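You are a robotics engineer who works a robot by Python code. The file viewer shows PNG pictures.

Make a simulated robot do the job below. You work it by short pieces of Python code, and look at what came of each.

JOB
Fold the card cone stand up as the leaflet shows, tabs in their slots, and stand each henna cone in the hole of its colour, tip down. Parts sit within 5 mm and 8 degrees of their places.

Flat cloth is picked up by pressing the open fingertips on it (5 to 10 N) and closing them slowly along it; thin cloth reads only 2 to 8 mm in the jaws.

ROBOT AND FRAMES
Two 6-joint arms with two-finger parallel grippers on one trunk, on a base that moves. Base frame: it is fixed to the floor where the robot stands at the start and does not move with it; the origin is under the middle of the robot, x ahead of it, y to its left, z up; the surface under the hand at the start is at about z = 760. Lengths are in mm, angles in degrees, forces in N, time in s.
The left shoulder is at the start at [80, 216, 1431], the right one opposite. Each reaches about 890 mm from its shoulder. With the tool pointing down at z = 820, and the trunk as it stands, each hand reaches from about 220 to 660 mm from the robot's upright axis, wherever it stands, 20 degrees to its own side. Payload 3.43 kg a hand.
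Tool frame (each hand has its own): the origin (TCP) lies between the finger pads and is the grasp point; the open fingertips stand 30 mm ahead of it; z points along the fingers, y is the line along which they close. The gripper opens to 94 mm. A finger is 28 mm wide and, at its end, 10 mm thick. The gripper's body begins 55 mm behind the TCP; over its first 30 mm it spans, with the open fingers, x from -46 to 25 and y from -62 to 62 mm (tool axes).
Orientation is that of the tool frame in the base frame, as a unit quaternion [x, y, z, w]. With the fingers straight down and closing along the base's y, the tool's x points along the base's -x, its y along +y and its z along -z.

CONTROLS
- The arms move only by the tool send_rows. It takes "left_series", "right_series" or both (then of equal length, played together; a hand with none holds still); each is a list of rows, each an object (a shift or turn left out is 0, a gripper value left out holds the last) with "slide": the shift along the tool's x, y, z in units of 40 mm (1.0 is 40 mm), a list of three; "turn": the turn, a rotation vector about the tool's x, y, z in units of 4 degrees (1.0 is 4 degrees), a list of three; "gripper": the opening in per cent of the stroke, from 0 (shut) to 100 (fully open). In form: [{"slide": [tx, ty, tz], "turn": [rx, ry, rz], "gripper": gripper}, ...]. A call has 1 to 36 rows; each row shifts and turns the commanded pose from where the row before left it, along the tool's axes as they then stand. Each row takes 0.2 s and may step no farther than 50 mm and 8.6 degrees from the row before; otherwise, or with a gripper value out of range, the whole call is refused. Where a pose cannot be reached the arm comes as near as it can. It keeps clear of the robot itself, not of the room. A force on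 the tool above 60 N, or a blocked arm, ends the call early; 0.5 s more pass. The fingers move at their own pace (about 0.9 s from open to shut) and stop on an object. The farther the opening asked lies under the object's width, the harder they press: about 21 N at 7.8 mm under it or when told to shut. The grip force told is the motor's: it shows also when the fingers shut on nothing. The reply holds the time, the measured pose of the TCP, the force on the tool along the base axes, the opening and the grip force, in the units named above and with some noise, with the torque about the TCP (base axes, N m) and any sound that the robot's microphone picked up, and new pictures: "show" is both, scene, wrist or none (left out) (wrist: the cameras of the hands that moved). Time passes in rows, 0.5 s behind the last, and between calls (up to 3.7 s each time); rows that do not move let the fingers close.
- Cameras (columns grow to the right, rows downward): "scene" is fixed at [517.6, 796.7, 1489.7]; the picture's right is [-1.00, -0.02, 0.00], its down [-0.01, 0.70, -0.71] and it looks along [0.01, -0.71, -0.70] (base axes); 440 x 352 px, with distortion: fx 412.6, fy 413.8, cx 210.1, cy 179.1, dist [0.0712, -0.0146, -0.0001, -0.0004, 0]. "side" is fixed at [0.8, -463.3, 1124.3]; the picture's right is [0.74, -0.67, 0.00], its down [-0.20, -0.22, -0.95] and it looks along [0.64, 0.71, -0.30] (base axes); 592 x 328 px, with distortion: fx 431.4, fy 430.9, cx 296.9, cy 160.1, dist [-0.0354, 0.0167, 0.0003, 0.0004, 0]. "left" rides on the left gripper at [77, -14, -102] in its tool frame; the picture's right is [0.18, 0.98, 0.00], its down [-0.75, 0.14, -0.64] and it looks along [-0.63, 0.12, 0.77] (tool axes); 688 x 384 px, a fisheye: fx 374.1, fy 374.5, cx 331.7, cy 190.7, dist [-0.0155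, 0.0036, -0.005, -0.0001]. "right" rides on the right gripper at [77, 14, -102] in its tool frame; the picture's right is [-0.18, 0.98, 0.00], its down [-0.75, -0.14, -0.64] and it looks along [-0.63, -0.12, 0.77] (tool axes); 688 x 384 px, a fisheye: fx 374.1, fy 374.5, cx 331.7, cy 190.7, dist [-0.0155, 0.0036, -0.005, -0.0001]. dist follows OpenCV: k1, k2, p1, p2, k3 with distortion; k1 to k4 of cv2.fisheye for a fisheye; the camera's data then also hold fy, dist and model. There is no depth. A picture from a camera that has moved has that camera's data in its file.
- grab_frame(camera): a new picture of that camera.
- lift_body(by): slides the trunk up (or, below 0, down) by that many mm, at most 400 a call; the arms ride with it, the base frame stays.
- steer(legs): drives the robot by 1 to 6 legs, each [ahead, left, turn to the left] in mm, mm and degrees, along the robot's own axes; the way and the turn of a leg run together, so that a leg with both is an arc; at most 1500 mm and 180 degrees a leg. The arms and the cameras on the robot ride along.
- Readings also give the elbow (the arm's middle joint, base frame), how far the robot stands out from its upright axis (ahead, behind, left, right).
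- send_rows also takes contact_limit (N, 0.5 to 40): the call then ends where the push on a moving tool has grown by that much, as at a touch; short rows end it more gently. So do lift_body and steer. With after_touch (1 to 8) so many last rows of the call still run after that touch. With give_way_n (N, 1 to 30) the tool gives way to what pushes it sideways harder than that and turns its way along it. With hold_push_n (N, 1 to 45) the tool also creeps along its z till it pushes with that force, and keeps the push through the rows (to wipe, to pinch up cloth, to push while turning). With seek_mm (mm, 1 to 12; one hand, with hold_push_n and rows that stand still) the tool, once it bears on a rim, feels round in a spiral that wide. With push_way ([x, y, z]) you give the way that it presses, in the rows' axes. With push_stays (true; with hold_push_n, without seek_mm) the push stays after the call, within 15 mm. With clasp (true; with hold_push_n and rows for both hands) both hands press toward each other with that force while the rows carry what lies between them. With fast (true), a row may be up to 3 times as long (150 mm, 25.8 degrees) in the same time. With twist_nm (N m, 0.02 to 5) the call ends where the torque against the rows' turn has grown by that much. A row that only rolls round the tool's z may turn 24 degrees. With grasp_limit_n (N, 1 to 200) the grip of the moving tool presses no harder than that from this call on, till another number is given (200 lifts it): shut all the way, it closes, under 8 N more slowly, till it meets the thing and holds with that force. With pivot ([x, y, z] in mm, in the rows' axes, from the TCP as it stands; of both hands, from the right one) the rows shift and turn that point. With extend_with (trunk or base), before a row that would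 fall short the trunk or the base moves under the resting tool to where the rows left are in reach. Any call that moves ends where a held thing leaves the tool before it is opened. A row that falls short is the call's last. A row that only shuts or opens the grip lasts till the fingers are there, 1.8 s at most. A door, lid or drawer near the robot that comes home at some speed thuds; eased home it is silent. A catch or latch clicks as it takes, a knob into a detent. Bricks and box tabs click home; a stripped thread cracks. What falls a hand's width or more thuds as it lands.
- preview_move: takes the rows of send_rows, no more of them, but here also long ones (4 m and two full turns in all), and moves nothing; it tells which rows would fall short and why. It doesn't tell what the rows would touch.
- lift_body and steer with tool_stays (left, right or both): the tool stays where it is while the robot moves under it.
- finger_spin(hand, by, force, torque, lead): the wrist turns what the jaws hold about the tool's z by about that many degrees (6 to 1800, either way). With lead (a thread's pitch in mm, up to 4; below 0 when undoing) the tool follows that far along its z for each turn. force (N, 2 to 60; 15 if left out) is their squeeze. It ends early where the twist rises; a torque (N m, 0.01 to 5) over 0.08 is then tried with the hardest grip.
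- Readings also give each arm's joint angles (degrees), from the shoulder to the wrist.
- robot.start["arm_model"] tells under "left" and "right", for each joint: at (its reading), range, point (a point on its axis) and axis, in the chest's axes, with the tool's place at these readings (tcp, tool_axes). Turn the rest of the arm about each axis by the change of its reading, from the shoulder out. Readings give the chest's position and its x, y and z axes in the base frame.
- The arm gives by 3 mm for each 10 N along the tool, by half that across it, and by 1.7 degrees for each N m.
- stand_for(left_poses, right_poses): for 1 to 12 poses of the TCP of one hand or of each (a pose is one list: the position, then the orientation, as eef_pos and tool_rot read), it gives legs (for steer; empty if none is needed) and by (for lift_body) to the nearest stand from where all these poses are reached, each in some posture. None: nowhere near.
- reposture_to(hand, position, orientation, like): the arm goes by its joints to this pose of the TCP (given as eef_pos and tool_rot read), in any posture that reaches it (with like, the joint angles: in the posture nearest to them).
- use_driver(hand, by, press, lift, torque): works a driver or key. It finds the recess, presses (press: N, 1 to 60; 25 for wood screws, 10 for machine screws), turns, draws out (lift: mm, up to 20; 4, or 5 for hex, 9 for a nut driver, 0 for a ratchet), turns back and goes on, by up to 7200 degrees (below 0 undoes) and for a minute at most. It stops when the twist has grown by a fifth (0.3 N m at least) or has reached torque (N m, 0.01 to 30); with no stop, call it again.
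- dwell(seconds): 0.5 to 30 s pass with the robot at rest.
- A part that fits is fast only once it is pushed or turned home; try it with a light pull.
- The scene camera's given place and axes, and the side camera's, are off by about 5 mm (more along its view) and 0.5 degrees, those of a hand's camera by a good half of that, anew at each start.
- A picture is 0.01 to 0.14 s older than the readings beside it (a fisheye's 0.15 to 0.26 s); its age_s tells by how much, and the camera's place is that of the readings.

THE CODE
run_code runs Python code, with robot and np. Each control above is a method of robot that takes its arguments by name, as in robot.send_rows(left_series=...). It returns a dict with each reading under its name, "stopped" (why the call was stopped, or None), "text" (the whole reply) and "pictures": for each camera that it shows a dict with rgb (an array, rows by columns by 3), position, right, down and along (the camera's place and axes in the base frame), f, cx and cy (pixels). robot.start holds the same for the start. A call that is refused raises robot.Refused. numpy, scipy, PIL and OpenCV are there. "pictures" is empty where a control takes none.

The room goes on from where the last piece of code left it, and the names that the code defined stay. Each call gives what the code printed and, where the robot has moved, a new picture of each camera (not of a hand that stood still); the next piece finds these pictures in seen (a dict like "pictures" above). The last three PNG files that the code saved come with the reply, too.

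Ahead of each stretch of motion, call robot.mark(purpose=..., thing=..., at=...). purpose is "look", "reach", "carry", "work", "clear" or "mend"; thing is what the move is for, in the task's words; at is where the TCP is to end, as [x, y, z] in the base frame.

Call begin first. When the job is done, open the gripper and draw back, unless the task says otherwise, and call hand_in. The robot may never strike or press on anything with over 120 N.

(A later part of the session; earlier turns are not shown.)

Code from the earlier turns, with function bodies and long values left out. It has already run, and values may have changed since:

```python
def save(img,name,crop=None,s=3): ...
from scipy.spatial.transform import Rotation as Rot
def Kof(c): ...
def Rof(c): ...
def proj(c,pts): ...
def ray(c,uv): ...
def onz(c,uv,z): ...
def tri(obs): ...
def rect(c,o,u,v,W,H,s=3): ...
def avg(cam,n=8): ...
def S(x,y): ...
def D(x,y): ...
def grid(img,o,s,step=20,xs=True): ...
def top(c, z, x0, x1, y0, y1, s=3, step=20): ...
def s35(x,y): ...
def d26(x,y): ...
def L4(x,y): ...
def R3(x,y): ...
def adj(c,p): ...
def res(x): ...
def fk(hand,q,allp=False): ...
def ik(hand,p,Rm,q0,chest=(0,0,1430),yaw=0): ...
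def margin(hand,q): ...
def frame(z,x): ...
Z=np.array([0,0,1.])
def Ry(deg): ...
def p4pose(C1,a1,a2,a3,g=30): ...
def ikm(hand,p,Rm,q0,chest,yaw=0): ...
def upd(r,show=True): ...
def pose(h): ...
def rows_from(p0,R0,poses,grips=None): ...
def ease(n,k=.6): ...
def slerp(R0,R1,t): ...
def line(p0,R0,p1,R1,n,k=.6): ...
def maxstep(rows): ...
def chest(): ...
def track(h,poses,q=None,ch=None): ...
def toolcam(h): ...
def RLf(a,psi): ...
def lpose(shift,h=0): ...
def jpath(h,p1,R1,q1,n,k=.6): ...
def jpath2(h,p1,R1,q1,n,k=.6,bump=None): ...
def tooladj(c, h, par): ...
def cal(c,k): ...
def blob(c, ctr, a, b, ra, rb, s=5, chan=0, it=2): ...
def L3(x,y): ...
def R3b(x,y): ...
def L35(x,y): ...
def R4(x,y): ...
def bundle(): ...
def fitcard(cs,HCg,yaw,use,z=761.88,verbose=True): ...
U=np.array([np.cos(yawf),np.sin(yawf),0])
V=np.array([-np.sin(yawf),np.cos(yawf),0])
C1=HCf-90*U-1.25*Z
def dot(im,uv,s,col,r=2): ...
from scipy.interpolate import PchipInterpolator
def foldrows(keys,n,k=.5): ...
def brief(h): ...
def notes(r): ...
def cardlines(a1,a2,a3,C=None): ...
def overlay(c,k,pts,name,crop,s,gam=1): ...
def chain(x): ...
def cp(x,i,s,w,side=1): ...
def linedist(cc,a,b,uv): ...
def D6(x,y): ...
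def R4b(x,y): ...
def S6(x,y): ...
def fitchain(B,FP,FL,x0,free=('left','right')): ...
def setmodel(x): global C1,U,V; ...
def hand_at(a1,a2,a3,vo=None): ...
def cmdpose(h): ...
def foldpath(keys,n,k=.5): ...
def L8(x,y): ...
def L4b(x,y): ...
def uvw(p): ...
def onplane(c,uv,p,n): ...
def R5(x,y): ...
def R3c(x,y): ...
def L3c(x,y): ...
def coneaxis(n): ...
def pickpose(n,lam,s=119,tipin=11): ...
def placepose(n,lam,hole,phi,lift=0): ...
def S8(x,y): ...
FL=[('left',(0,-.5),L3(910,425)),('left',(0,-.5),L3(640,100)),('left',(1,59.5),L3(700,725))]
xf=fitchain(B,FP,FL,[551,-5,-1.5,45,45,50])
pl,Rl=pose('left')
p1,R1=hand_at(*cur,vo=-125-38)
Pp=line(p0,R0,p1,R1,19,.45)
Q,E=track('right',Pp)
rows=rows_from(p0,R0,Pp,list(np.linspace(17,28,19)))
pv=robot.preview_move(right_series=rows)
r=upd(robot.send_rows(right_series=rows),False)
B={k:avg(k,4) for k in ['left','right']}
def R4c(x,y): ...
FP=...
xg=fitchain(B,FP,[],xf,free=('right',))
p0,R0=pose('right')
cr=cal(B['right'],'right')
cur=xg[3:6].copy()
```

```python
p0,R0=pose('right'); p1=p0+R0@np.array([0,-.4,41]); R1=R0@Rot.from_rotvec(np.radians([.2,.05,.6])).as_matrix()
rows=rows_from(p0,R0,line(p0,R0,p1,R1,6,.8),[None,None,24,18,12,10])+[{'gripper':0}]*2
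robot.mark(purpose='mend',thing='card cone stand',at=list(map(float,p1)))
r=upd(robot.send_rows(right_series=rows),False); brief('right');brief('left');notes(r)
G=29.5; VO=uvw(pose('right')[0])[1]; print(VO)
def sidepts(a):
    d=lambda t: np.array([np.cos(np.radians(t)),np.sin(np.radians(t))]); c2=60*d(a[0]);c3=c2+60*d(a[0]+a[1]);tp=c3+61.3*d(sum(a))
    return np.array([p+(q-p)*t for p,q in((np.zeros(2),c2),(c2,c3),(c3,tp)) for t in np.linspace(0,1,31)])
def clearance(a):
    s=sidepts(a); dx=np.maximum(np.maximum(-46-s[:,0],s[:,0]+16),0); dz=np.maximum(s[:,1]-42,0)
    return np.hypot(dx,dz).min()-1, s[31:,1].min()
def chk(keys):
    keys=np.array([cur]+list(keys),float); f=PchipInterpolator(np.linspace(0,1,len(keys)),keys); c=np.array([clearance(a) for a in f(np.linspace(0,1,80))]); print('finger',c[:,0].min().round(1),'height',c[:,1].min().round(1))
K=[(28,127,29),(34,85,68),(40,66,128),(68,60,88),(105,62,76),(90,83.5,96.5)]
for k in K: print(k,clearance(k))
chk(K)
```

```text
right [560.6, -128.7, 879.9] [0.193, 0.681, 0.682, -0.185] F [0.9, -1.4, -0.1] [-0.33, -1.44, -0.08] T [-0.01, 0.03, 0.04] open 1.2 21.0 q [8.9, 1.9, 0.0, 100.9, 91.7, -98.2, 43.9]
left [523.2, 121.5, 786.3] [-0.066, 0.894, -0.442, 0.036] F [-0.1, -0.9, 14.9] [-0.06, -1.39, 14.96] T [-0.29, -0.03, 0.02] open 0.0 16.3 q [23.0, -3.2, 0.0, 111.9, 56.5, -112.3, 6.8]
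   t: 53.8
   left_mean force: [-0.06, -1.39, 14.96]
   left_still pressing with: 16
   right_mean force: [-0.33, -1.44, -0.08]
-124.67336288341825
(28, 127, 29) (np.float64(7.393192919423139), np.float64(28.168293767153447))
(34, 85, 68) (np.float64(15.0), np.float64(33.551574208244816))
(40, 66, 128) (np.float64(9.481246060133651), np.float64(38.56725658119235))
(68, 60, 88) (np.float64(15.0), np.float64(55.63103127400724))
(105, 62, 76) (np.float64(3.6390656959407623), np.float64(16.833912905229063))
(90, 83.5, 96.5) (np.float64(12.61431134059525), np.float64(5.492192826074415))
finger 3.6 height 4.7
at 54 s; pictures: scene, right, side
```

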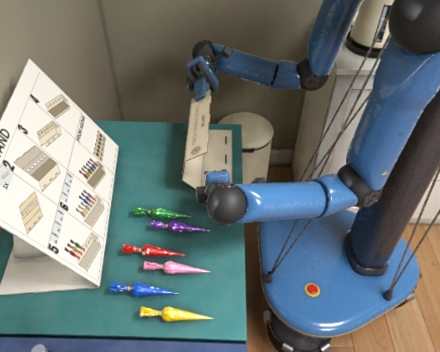

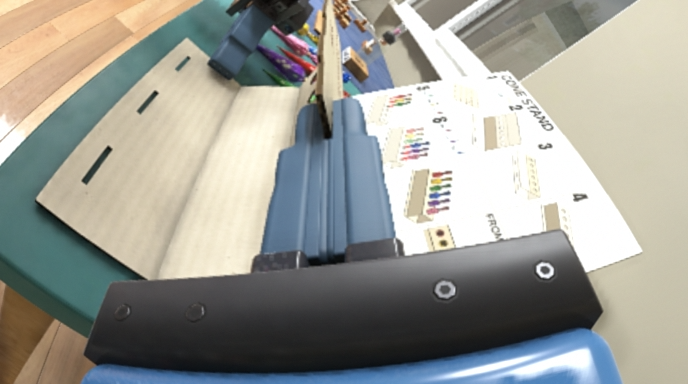

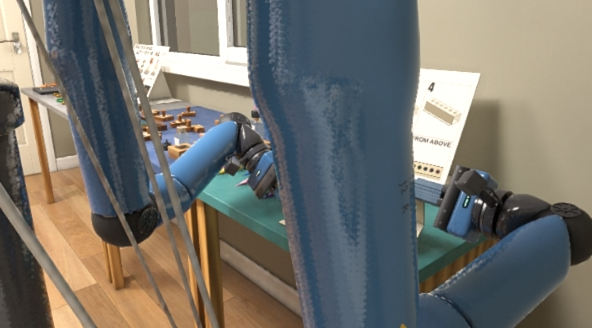

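```python
def moments(r):
    F=np.array(r.get('right_mean force',r['right_wrist_force'])); T=np.array(r['right_wrist_torque']); p=np.array(r['right_eef_pos'])
    d=lambda a: Ry(a)@U
    c2=C1+60*d(cur[0]); c3=c2+60*d(cur[0]+cur[1])
    print('angles',cur,'M1..3',np.round([(T+np.cross((p-c)/1000,F))@V for c in(C1,c2,c3)],3),'F',F,'T',T)
def dofold(keys,n,purpose='mend',**kw):
    global cur
    rows,nxt,Pp=foldpath(keys,n); Q,E=track('right',Pp); print(maxstep(rows),Q.min(0),Q.max(0),E.max())
    robot.mark(purpose=purpose,thing='card cone stand',at=list(map(float,hand_at(*nxt)[0])))
    r=upd(robot.send_rows(right_series=rows+[{'slide':[0,0,0]}]*3,**kw),False); cur=nxt
    brief('right');brief('left');notes(r);print(hand_at(*cur)[0]); moments(r); return r
r=dofold([(28,126,29)],16,contact_limit=10)
overlay(avg('left',3),'left',cardlines(*cur),'b.png',(0,0,480,280),3)
```

```text
offset [0.92 0.41 0.71] [-0.08 -0.05 -0.  ]
(np.float64(6.232803326773544), np.float64(2.644590013951292)) [  8.65  -4.05   0.    95.49  90.22 -98.88  -1.53] [  9.6    1.76   0.   101.05  91.65 -97.76  42.21] 0.04951973149959455
right [519.5, -129.4, 814.9] [-0.016, 0.707, 0.706, 0.022] F [-0.3, -1.8, 2.7] [0.1, -2.28, 3.14] T [0.03, -0.13, -0.01] open 1.2 20.5 q [9.9, -4.5, 0.0, 96.1, 90.2, -99.4, -1.3]
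left [523.1, 122.0, 786.3] [-0.066, 0.894, -0.442, 0.036] F [-0.3, -0.6, 15.1] [-0.21, -0.17, 14.51] T [-0.3, -0.05, -0.01] open 0.0 16.5 q [23.0, -3.1, 0.0, 111.9, 56.5, -112.4, 6.8]
   t: 58.0
   left_mean force: [-0.21, -0.17, 14.51]
   left_still pressing with: 16
   right_mean force: [0.1, -2.28, 3.14]
[ 521.37 -128.21  813.81]
angles [ 28. 126.  29.] M1..3 [-0.02  0.14 -0.03] F [ 0.1  -2.28  3.14] T [ 0.03 -0.13 -0.01]
at 58 s; pictures: scene, right, side, b.png
```

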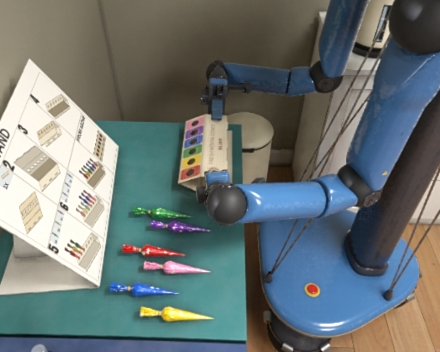

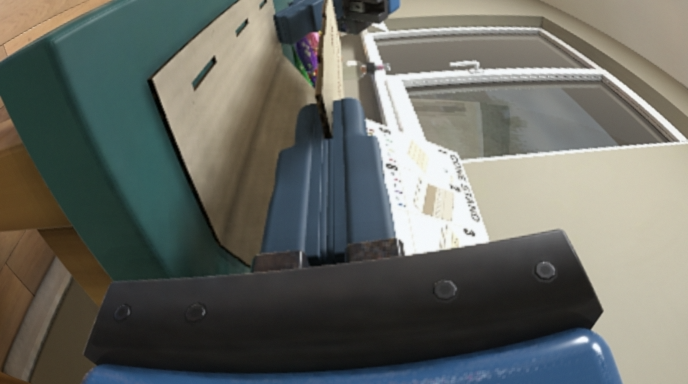

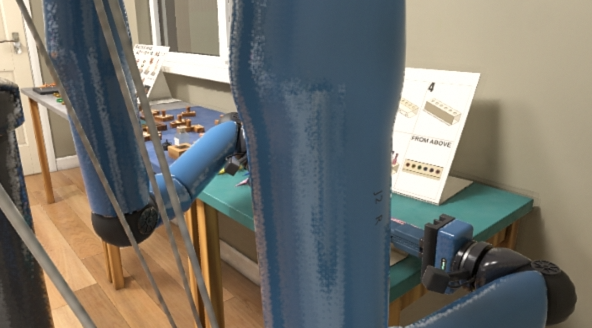

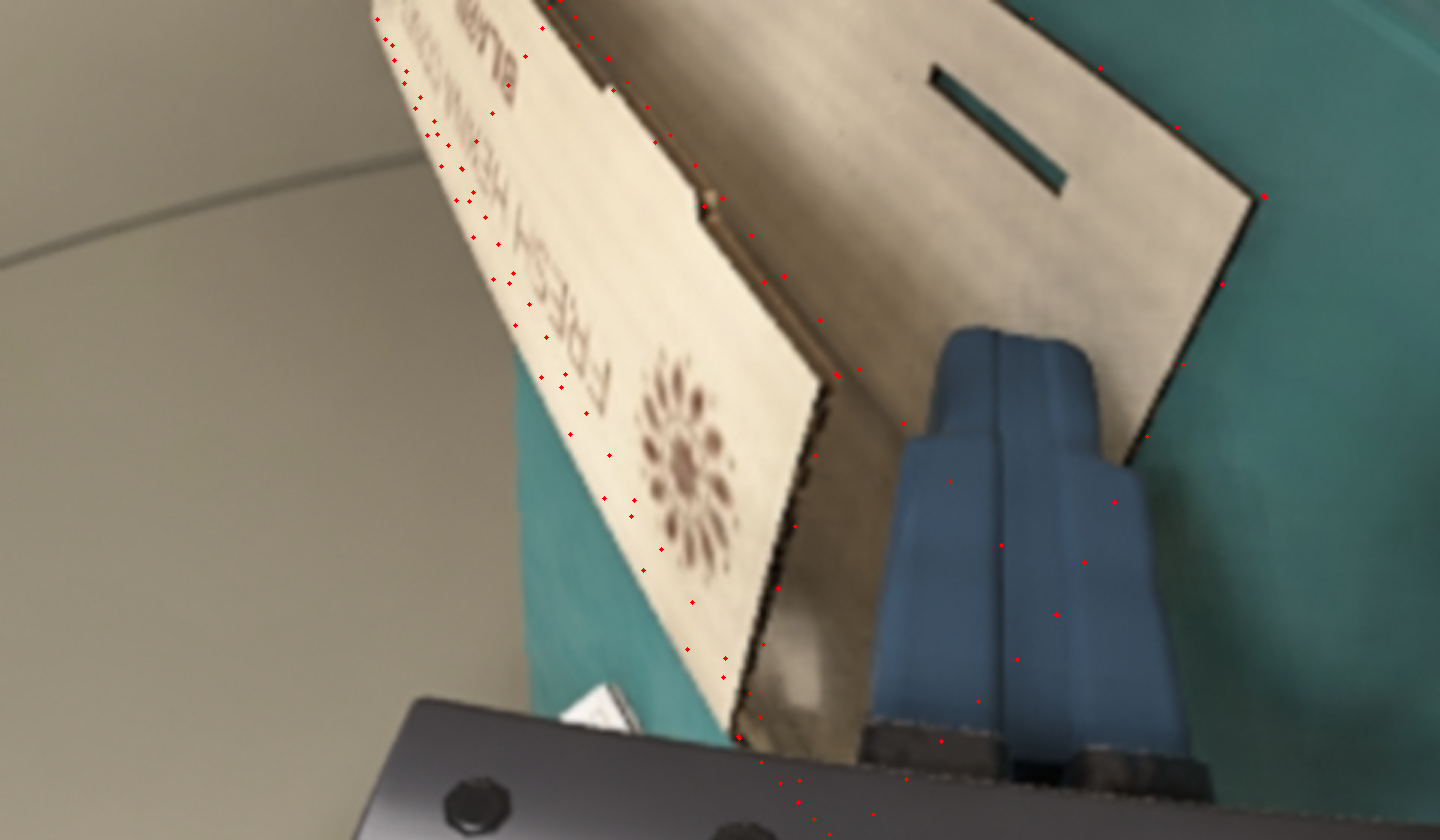

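```python
r=dofold([(34,85,68),(40,66,128)],15)
```

```text
offset [-1.82 -0.65  0.69] [-0.12  0.14  0.24]
(np.float64(9.573391236170957), np.float64(5.84772493489921)) [  8.61  -3.93   0.    91.8   90.29 -99.2  -49.67] [  9.7    2.48   0.    98.02  90.93 -97.88   5.76] 0.031054039930733614
right [563.7, -129.4, 833.7] [-0.321, 0.634, 0.626, 0.322] F [-0.1, -4.6, 0.3] [-1.18, -4.77, 0.06] T [-0.27, 0.06, 0.34] open 1.2 21.8 q [8.7, 2.4, 0.0, 92.3, 90.1, -98.3, -49.3]
left [524.0, 121.3, 786.2] [-0.069, 0.894, -0.44, 0.037] F [-1.3, 2.2, 15.2] [-0.92, 2.38, 15.03] T [-0.2, -0.06, 0.11] open 0.0 16.4 q [23.1, -3.2, 0.0, 112.1, 56.3, -112.2, 7.0]
   t: 61.7
   left_mean force: [-0.92, 2.38, 15.03]
   left_still pressing with: 16
   right_mean force: [-1.18, -4.77, 0.06]
[ 563.86 -128.74  833.26]
angles [ 40.  66. 128.] M1..3 [-0.03  0.02  0.08] F [-1.18 -4.77  0.06] T [-0.27  0.06  0.34]
at 62 s; pictures: scene, right, side
```

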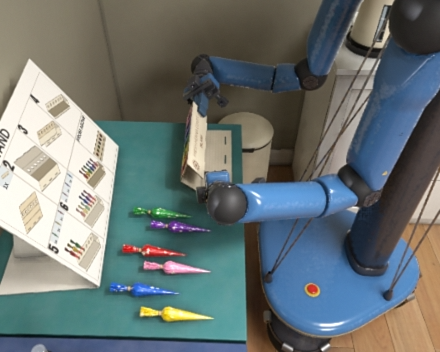

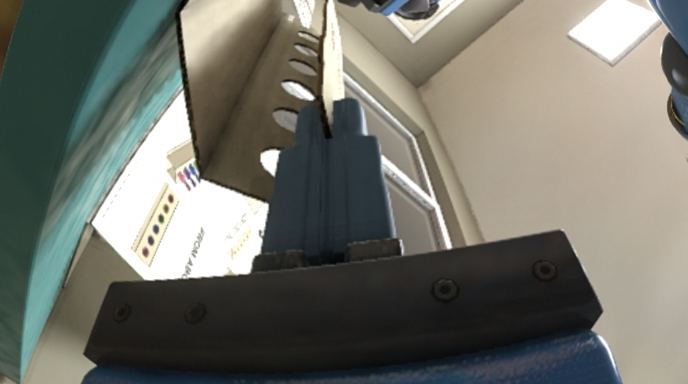

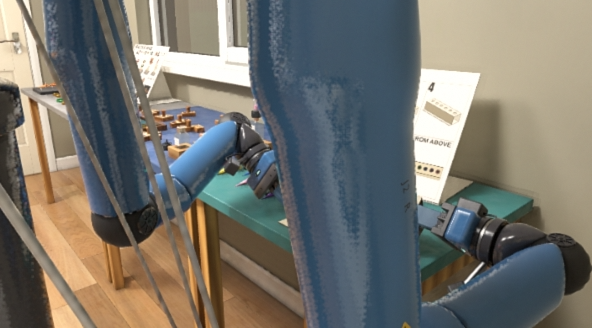

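```python
VO-=1.3
r=dofold([(68,60,88),(105,62,76)],16)
r=dofold([(90,83.5,96.5)],7)
B={k:avg(k,5) for k in ['left','right']}
save(B['left'],'b.png',(270,0,450,130),8); overlay(B['left'],'left',cardlines(*cur),'a.png',(150,0,470,260),4)
```

```text
offset [-0.13  2.02  0.39] [-0.08 -0.17 -0.23]
(np.float64(11.711538606053828), np.float64(3.680351587431662)) [   8.6   -12.66    0.     92.92   89.92 -101.01  -63.38] [ 11.72   1.86   0.   104.46  91.17 -97.66 -27.67] 0.043839049803826524
right [464.9, -127.9, 807.3] [-0.361, 0.609, 0.599, 0.373] F [1.4, -2.2, 0.2] [1.36, -1.18, -0.08] T [-0.1, 0.08, -0.13] open 1.2 20.8 q [11.7, -13.0, 0.0, 102.7, 89.8, -100.6, -62.8]
left [524.0, 120.9, 786.1] [-0.063, 0.894, -0.441, 0.035] F [-0.5, 1.0, 15.3] [-0.83, 0.94, 15.56] T [-0.27, 0.0, -0.18] open 0.0 15.9 q [22.9, -3.0, 0.0, 111.8, 56.4, -112.6, 6.7]
   t: 65.6
   left_mean force: [-0.83, 0.94, 15.56]
   left_still pressing with: 16
   right_mean force: [1.36, -1.18, -0.08]
[ 464.38 -128.8   806.05]
angles [105.  62.  76.] M1..3 [0.14 0.06 0.04] F [ 1.36 -1.18 -0.08] T [-0.1   0.08 -0.13]
offset [0.31 1.56 1.22] [-0.01  0.3  -0.32]
(np.float64(5.190988960762736), np.float64(4.8677468391903185)) [  10.76  -12.41    0.     96.86   89.75 -100.49  -91.41] [  11.45   -8.26    0.    102.08   89.93 -100.04  -65.8 ] 0.049999892085733494
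right [492.5, -128.3, 798.1] [-0.497, 0.504, 0.496, 0.503] F [0.9, 5.9, -0.6] [0.34, 5.1, 0.15] T [-0.12, 0.09, -0.06] open 1.2 20.9 q [10.9, -8.5, 0.0, 97.0, 89.5, -100.1, -91.5]
left [523.1, 121.4, 785.0] [-0.065, 0.893, -0.443, 0.036] F [-0.8, -1.3, 15.5] [-0.89, -0.75, 15.46] T [-0.33, -0.03, 0.05] open 0.0 16.5 q [22.9, -3.2, 0.0, 111.9, 56.5, -112.2, 6.9]
   t: 67.7
   left_mean force: [-0.89, -0.75, 15.46]
   left_still pressing with: 16
   right_mean force: [0.34, 5.1, 0.15]
[ 492.15 -129.15  798.17]
angles [90.  83.5 96.5] M1..3 [0.11 0.09 0.08] F [0.34 5.1  0.15] T [-0.12  0.09 -0.06]
at 68 s; pictures: scene, right, side, b.png, a.png
```

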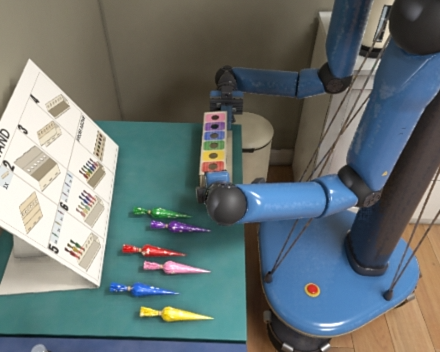

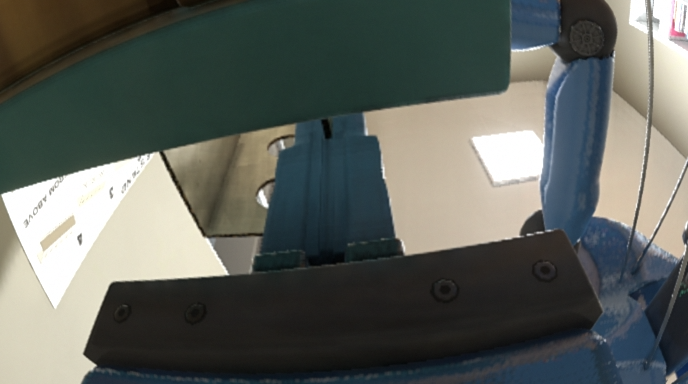

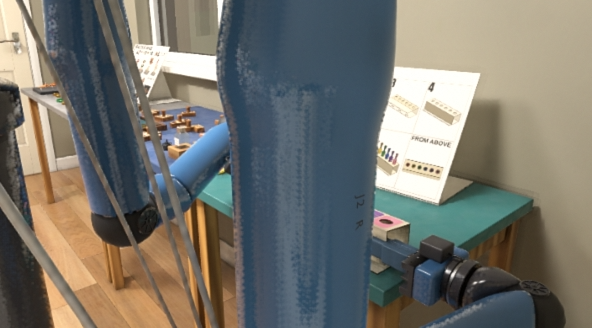

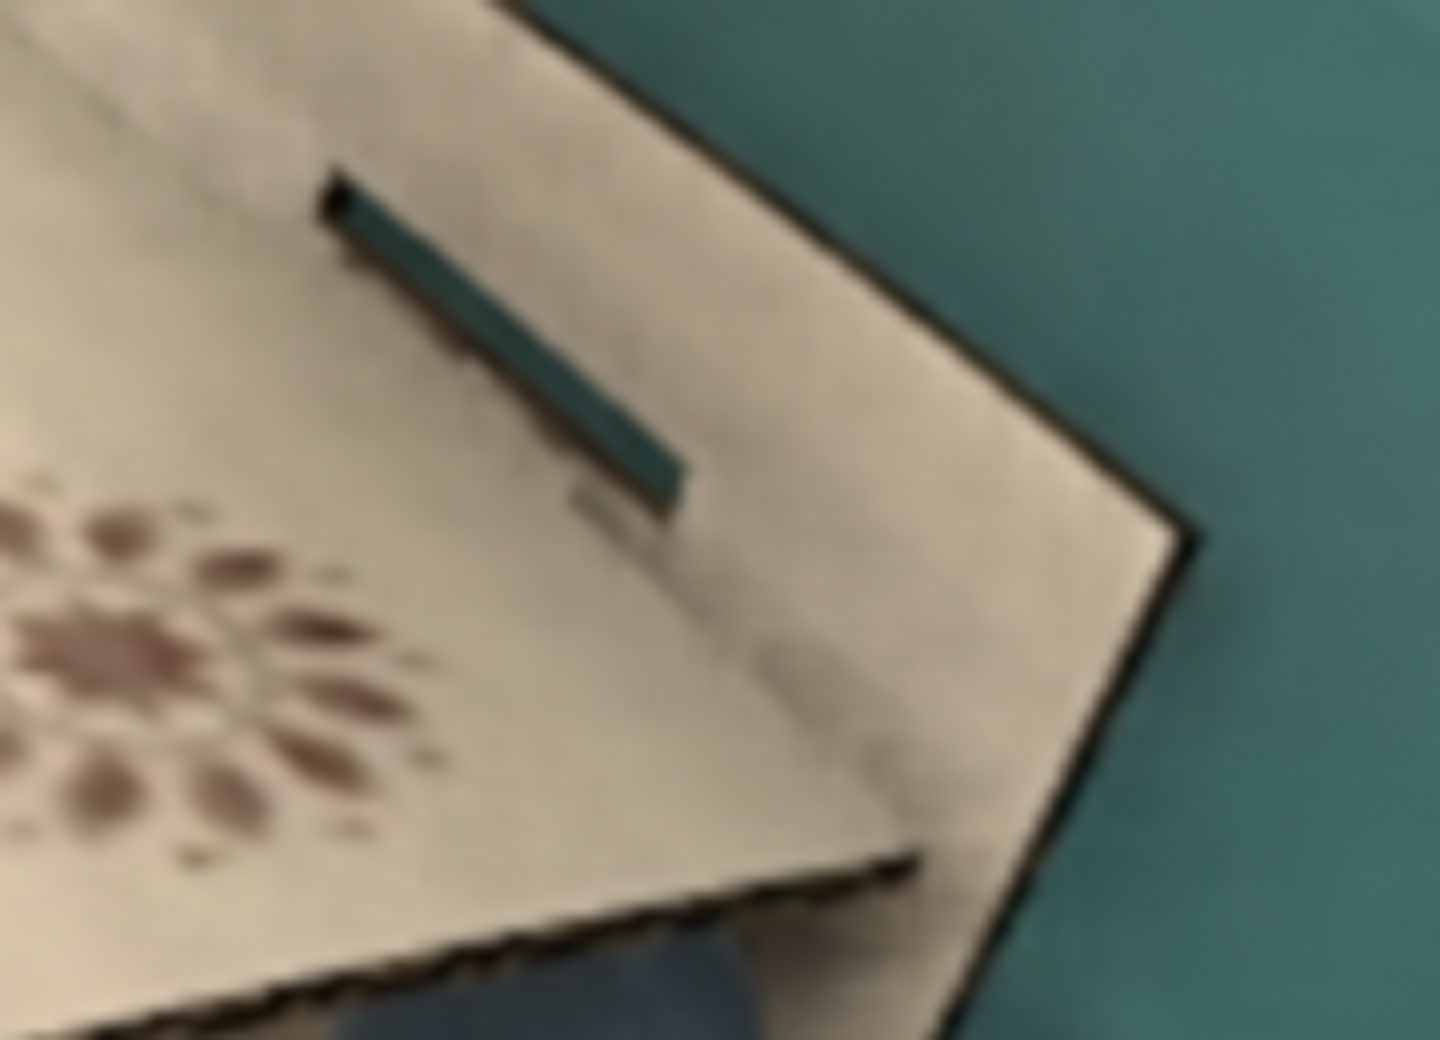

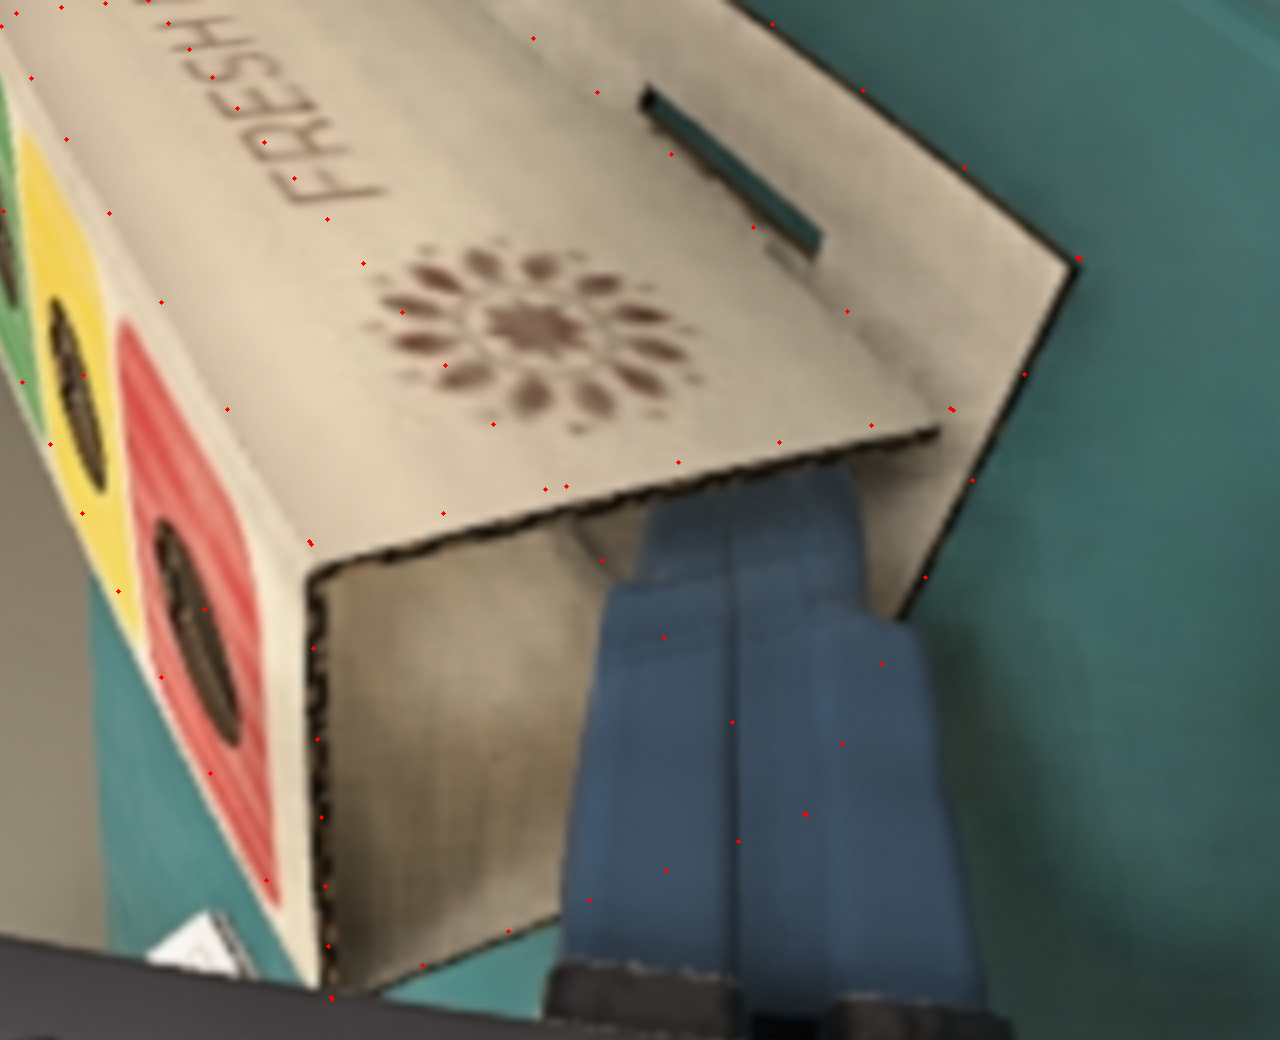

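```python
cl=cal(B['left'],'left')
zz=761.9; base=[uvw(onz(cl,[uv],zz)[0]).round(1) for uv in(L8(1182,534),L8(688,466),L8(668,522),L8(337,165),L8(316,212),L8(932,1039))]; print(base)
vv=(base[0][1]+base[-1][1])/2
print([uvw(onplane(cl,uv,C1+vv*V,V)).round(1) for uv in(L8(1182,534),L8(1203,538),L8(921,848),L8(916,880),L4b(306,575),L4b(326,585),L4b(330,995))])
```

```text
[array([-74.4, 120.5,   1. ]), array([-60.1,  92.7,   1. ]), array([-56.8,  92.8,   1. ]), array([-60.5,  59.7,   1. ]), array([-57.1,  59.1,   1. ]), array([-45.3, 120.2,   1. ])]
[array([-74.3, 120.3,   0.8]), array([-74. , 120.4,  -0.8]), array([-58.3, 120.3,   8.7]), array([-56.3, 120.3,   8. ]), array([-57. , 120.4,  66.9]), array([-55.6, 120.4,  65.3]), array([ -1.1, 120.3,  60.4])]
at 68 s; pictures: none, as the robot has not moved
```

```python
def foot(tag=''):
    c=avg('left',4); save(c,'foot%s.png'%tag,(290,10,440,130),8); return c
def rel(h,shifts,rot=None,still=3,**kw):
    p0,R0=pose(h); n=len(shifts)
    Pp=[(p0+np.array(s,float),(Rot.from_rotvec(np.radians(rot)*min(1,(i+1)/2)).as_matrix() if rot is not None else np.eye(3))@R0) for i,s in enumerate(shifts)]
    return upd(robot.send_rows(**{h+'_series':rows_from(p0,R0,Pp)+[{'slide':[0,0,0]}]*still},**kw),False)
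o=-1.4*U+1.5*V
robot.mark(purpose='mend',thing='card cone stand',at=list(map(float,pose('right')[0]+o-7.5*Z)))
r=rel('right',[o*.6-1.2*Z,o-2.6*Z,o-4*Z,o-5.1*Z,o-6*Z],rot=[-.2,0,-.1]); brief('right');brief('left');notes(r)
F1=foot('1')
```

```text
right [490.6, -129.4, 792.9] [-0.496, 0.504, 0.495, 0.504] F [-0.2, 0.5, 3.4] [-1.15, 0.59, 3.26] T [-0.12, 0.06, -0.11] open 1.2 20.9 q [10.9, -8.4, 0.0, 95.9, 89.4, -100.1, -92.6]
left [523.1, 121.4, 785.1] [-0.066, 0.894, -0.442, 0.036] F [0.3, 0.5, 14.3] [0.23, -0.55, 15.23] T [-0.28, -0.03, 0.01] open 0.0 16.1 q [22.9, -3.2, 0.0, 111.9, 56.5, -112.2, 6.8]
   t: 69.4
   left_mean force: [0.23, -0.55, 15.23]
   left_still pressing with: 16
   right_mean force: [-1.15, 0.59, 3.26]
   heard: click, click, click
at 69 s; pictures: scene, right, side, foot1.png
```

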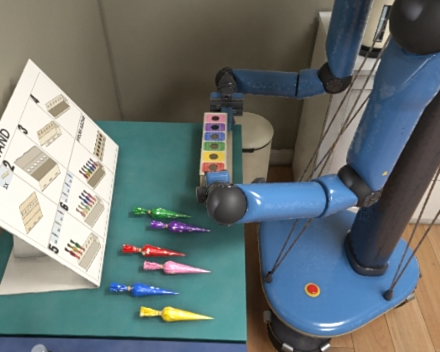

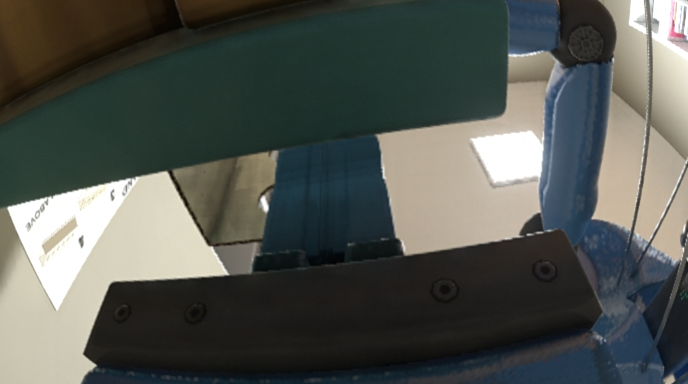

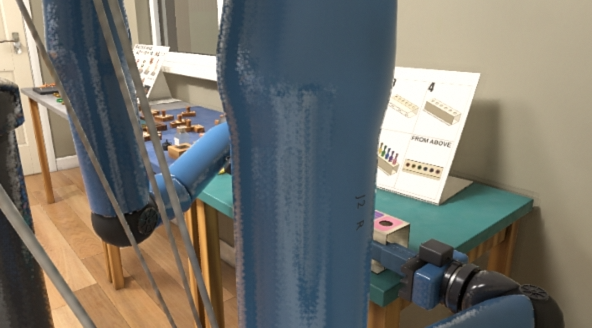

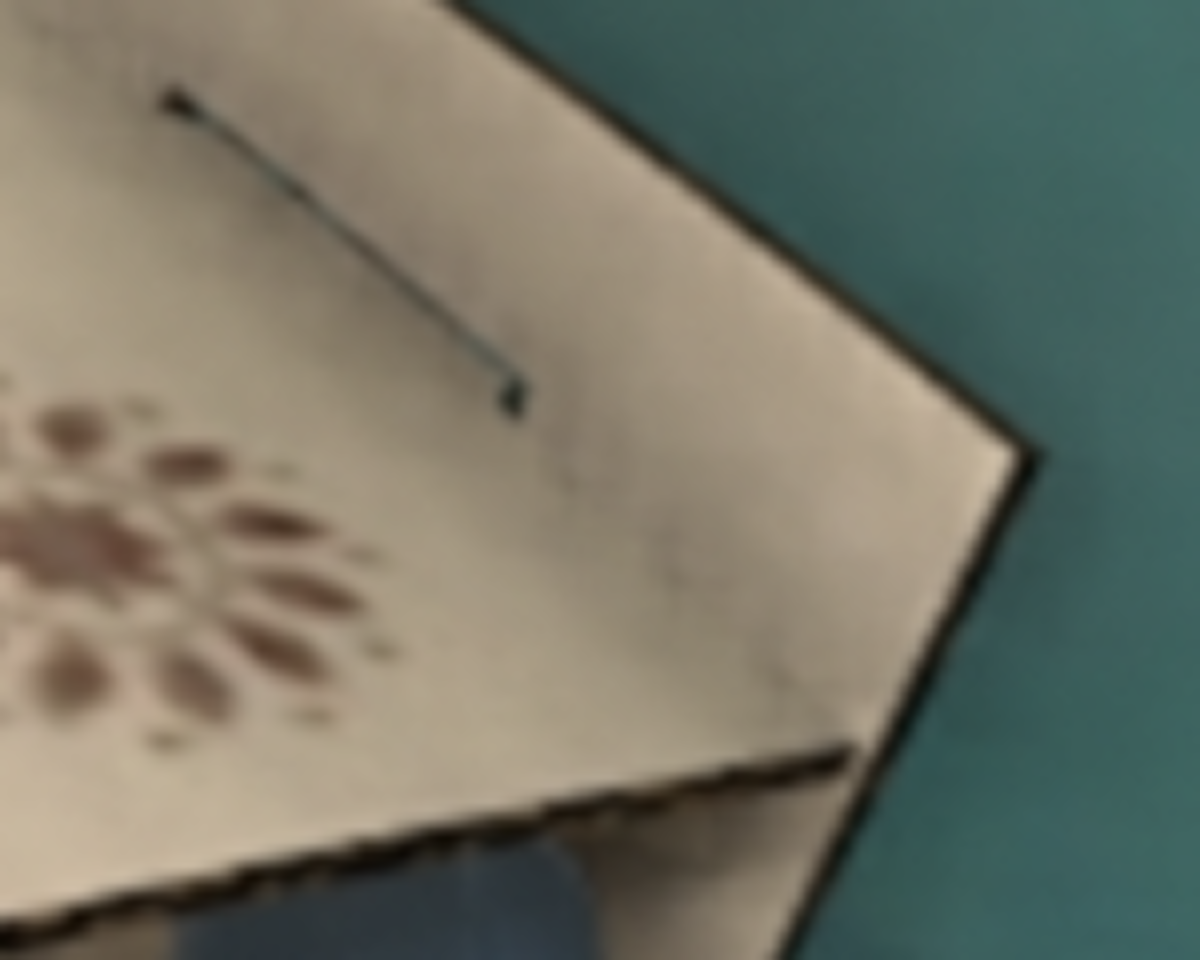

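```python
def L8b(x,y): return ((x+.5)/8-.5+290,(y+.5)/8-.5+10)
def footpos(c,uvs):
    cl=cal(c,'left'); print([uvw(onplane(cl,uv,C1+vv*V,V)).round(1) for uv in uvs])
footpos(F1,[L8b(1022,454),L8b(858,742),L8b(848,772)])
p0,R0=pose('right')
robot.mark(purpose='mend',thing='card cone stand',at=list(map(float,p0-2*Z)))
r=upd(robot.send_rows(right_series=[{'slide':[0,0,0]}]*10,hold_push_n=18,push_way=list(map(float,R0.T@-Z))),False); brief('right');brief('left');notes(r)
F2=foot('2')
```

```text
[array([-74.4, 120.3,   0.9]), array([-58.9, 120.3,   2.8]), array([-57.1, 120.3,   2.5])]
right [492.6, -129.0, 790.1] [-0.498, 0.499, 0.494, 0.509] F [-1.8, -1.8, 18.3] [-1.8, -0.86, 16.28] T [0.02, -0.06, -0.15] open 1.2 21.1 q [10.9, -8.3, 0.0, 95.2, 89.8, -100.0, -93.7]
left [522.8, 121.4, 785.0] [-0.066, 0.893, -0.443, 0.038] F [1.8, -1.3, 15.1] [1.76, -0.97, 15.6] T [-0.31, -0.1, 0.03] open 0.0 16.2 q [23.0, -3.2, 0.0, 111.8, 56.5, -112.1, 6.6]
   t: 71.6
   left_mean force: [1.76, -0.97, 15.6]
   left_still pressing with: 16
   right_mean force: [-1.8, -0.86, 16.28]
at 72 s; pictures: scene, right, side, foot2.png
```

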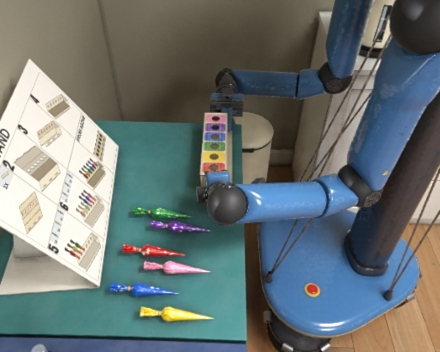

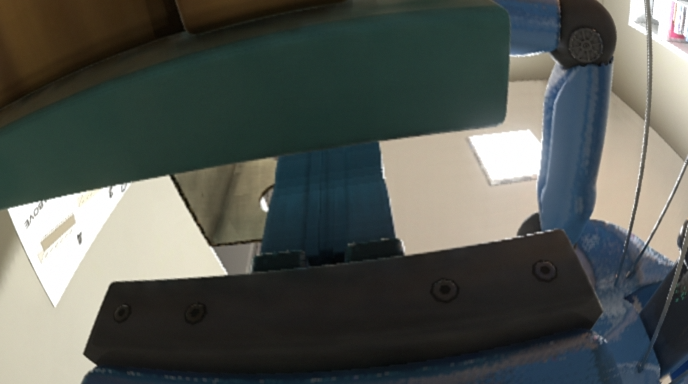

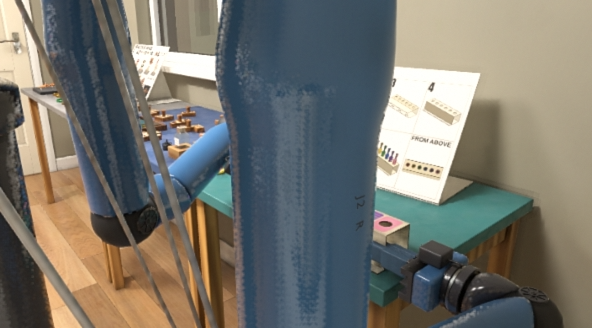

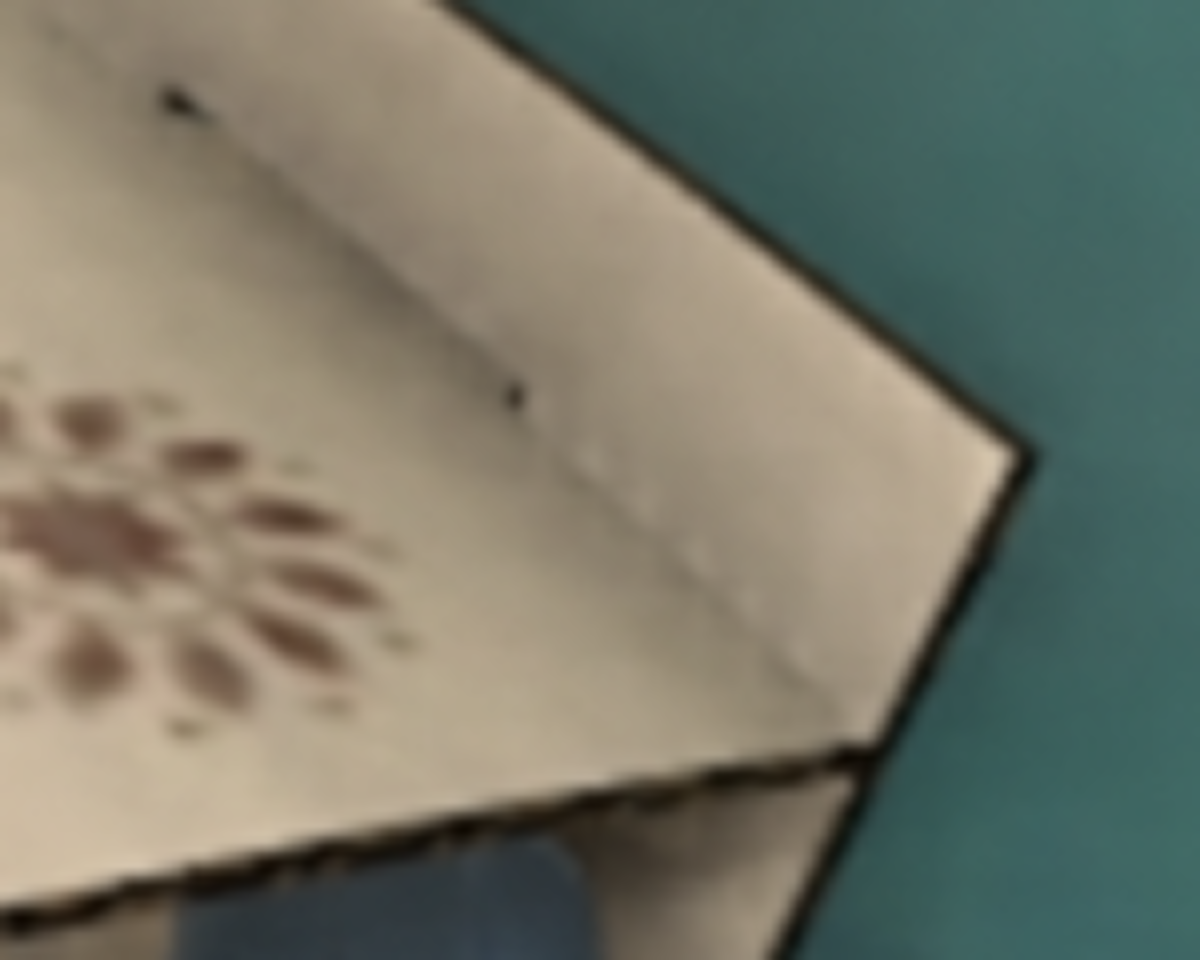

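```python
p0,R0=pose('right')
r=rel('right',[Z*1,Z*2,Z*3,Z*3.8]); brief('right');brief('left');notes(r)
F3=foot('3')
```

```text
right [492.6, -129.3, 791.7] [-0.497, 0.5, 0.495, 0.508] F [-0.9, -1.8, 4.3] [-0.97, -1.32, 4.56] T [0.2, -0.19, -0.12] open 1.2 21.3 q [10.9, -8.3, 0.0, 95.2, 89.7, -100.0, -93.4]
left [522.8, 121.6, 785.0] [-0.067, 0.894, -0.442, 0.037] F [-0.7, -1.3, 16.0] [-0.15, -1.1, 16.17] T [-0.28, -0.03, 0.05] open 0.0 16.1 q [23.0, -3.2, 0.0, 111.9, 56.5, -112.2, 6.8]
   t: 73.1
   left_mean force: [-0.15, -1.1, 16.17]
   left_still pressing with: 16
   right_mean force: [-0.97, -1.32, 4.56]
at 73 s; pictures: scene, right, side, foot3.png
```

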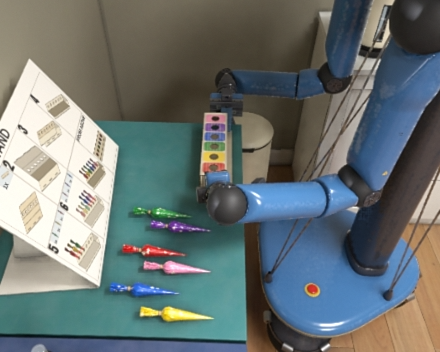

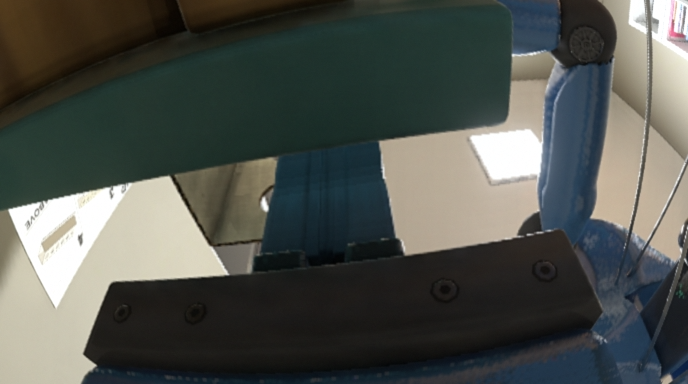

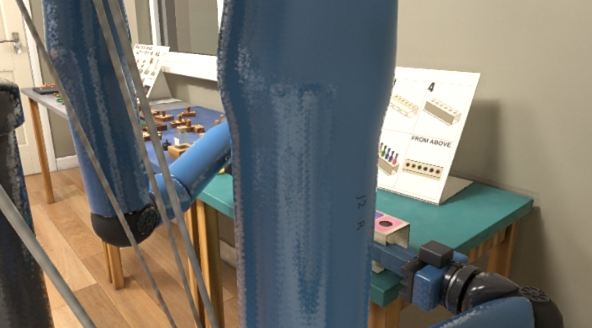

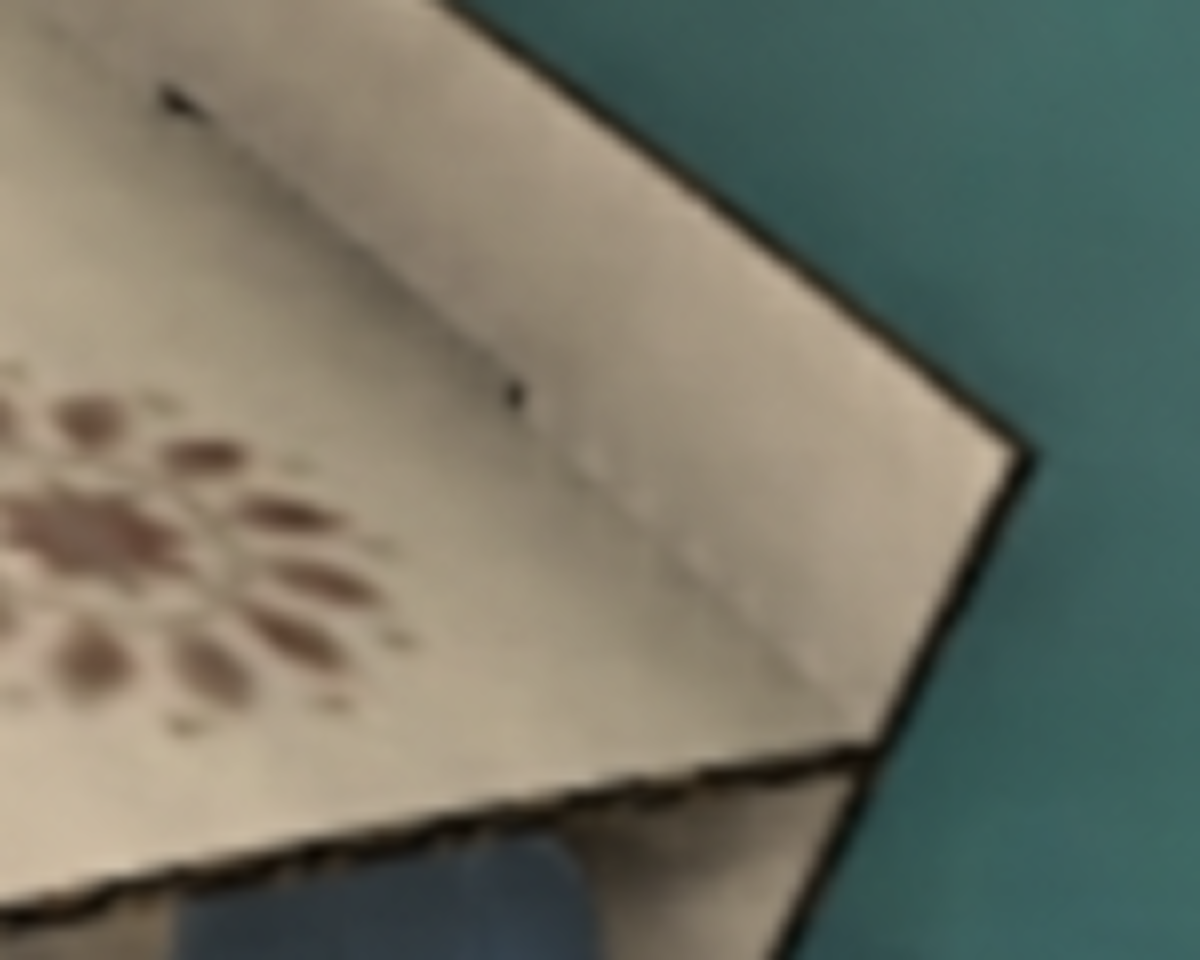

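```python
robot.mark(purpose='work',thing='card cone stand',at=list(map(float,pose('right')[0]+2*Z)))
r=rel('right',[Z*.7,Z*1.4,Z*2.0,Z*2.6]); brief('right');brief('left');notes(r)
F4=foot('4')
```

```text
right [493.6, -129.0, 792.5] [-0.496, 0.501, 0.497, 0.506] F [-0.4, -1.2, -0.2] [0.44, -1.35, -0.19] T [0.19, -0.04, -0.11] open 1.2 20.9 q [10.8, -8.3, 0.0, 95.4, 89.7, -100.0, -93.0]
left [522.9, 121.7, 784.9] [-0.066, 0.894, -0.442, 0.035] F [-0.9, 0.1, 17.0] [-0.88, -0.29, 16.71] T [-0.32, -0.01, 0.08] open 0.0 16.6 q [23.1, -3.2, 0.0, 111.9, 56.5, -112.3, 6.8]
   t: 74.6
   left_mean force: [-0.88, -0.29, 16.71]
   left_still pressing with: 16
   right_mean force: [0.44, -1.35, -0.19]
at 75 s; pictures: scene, right, side, foot4.png
```

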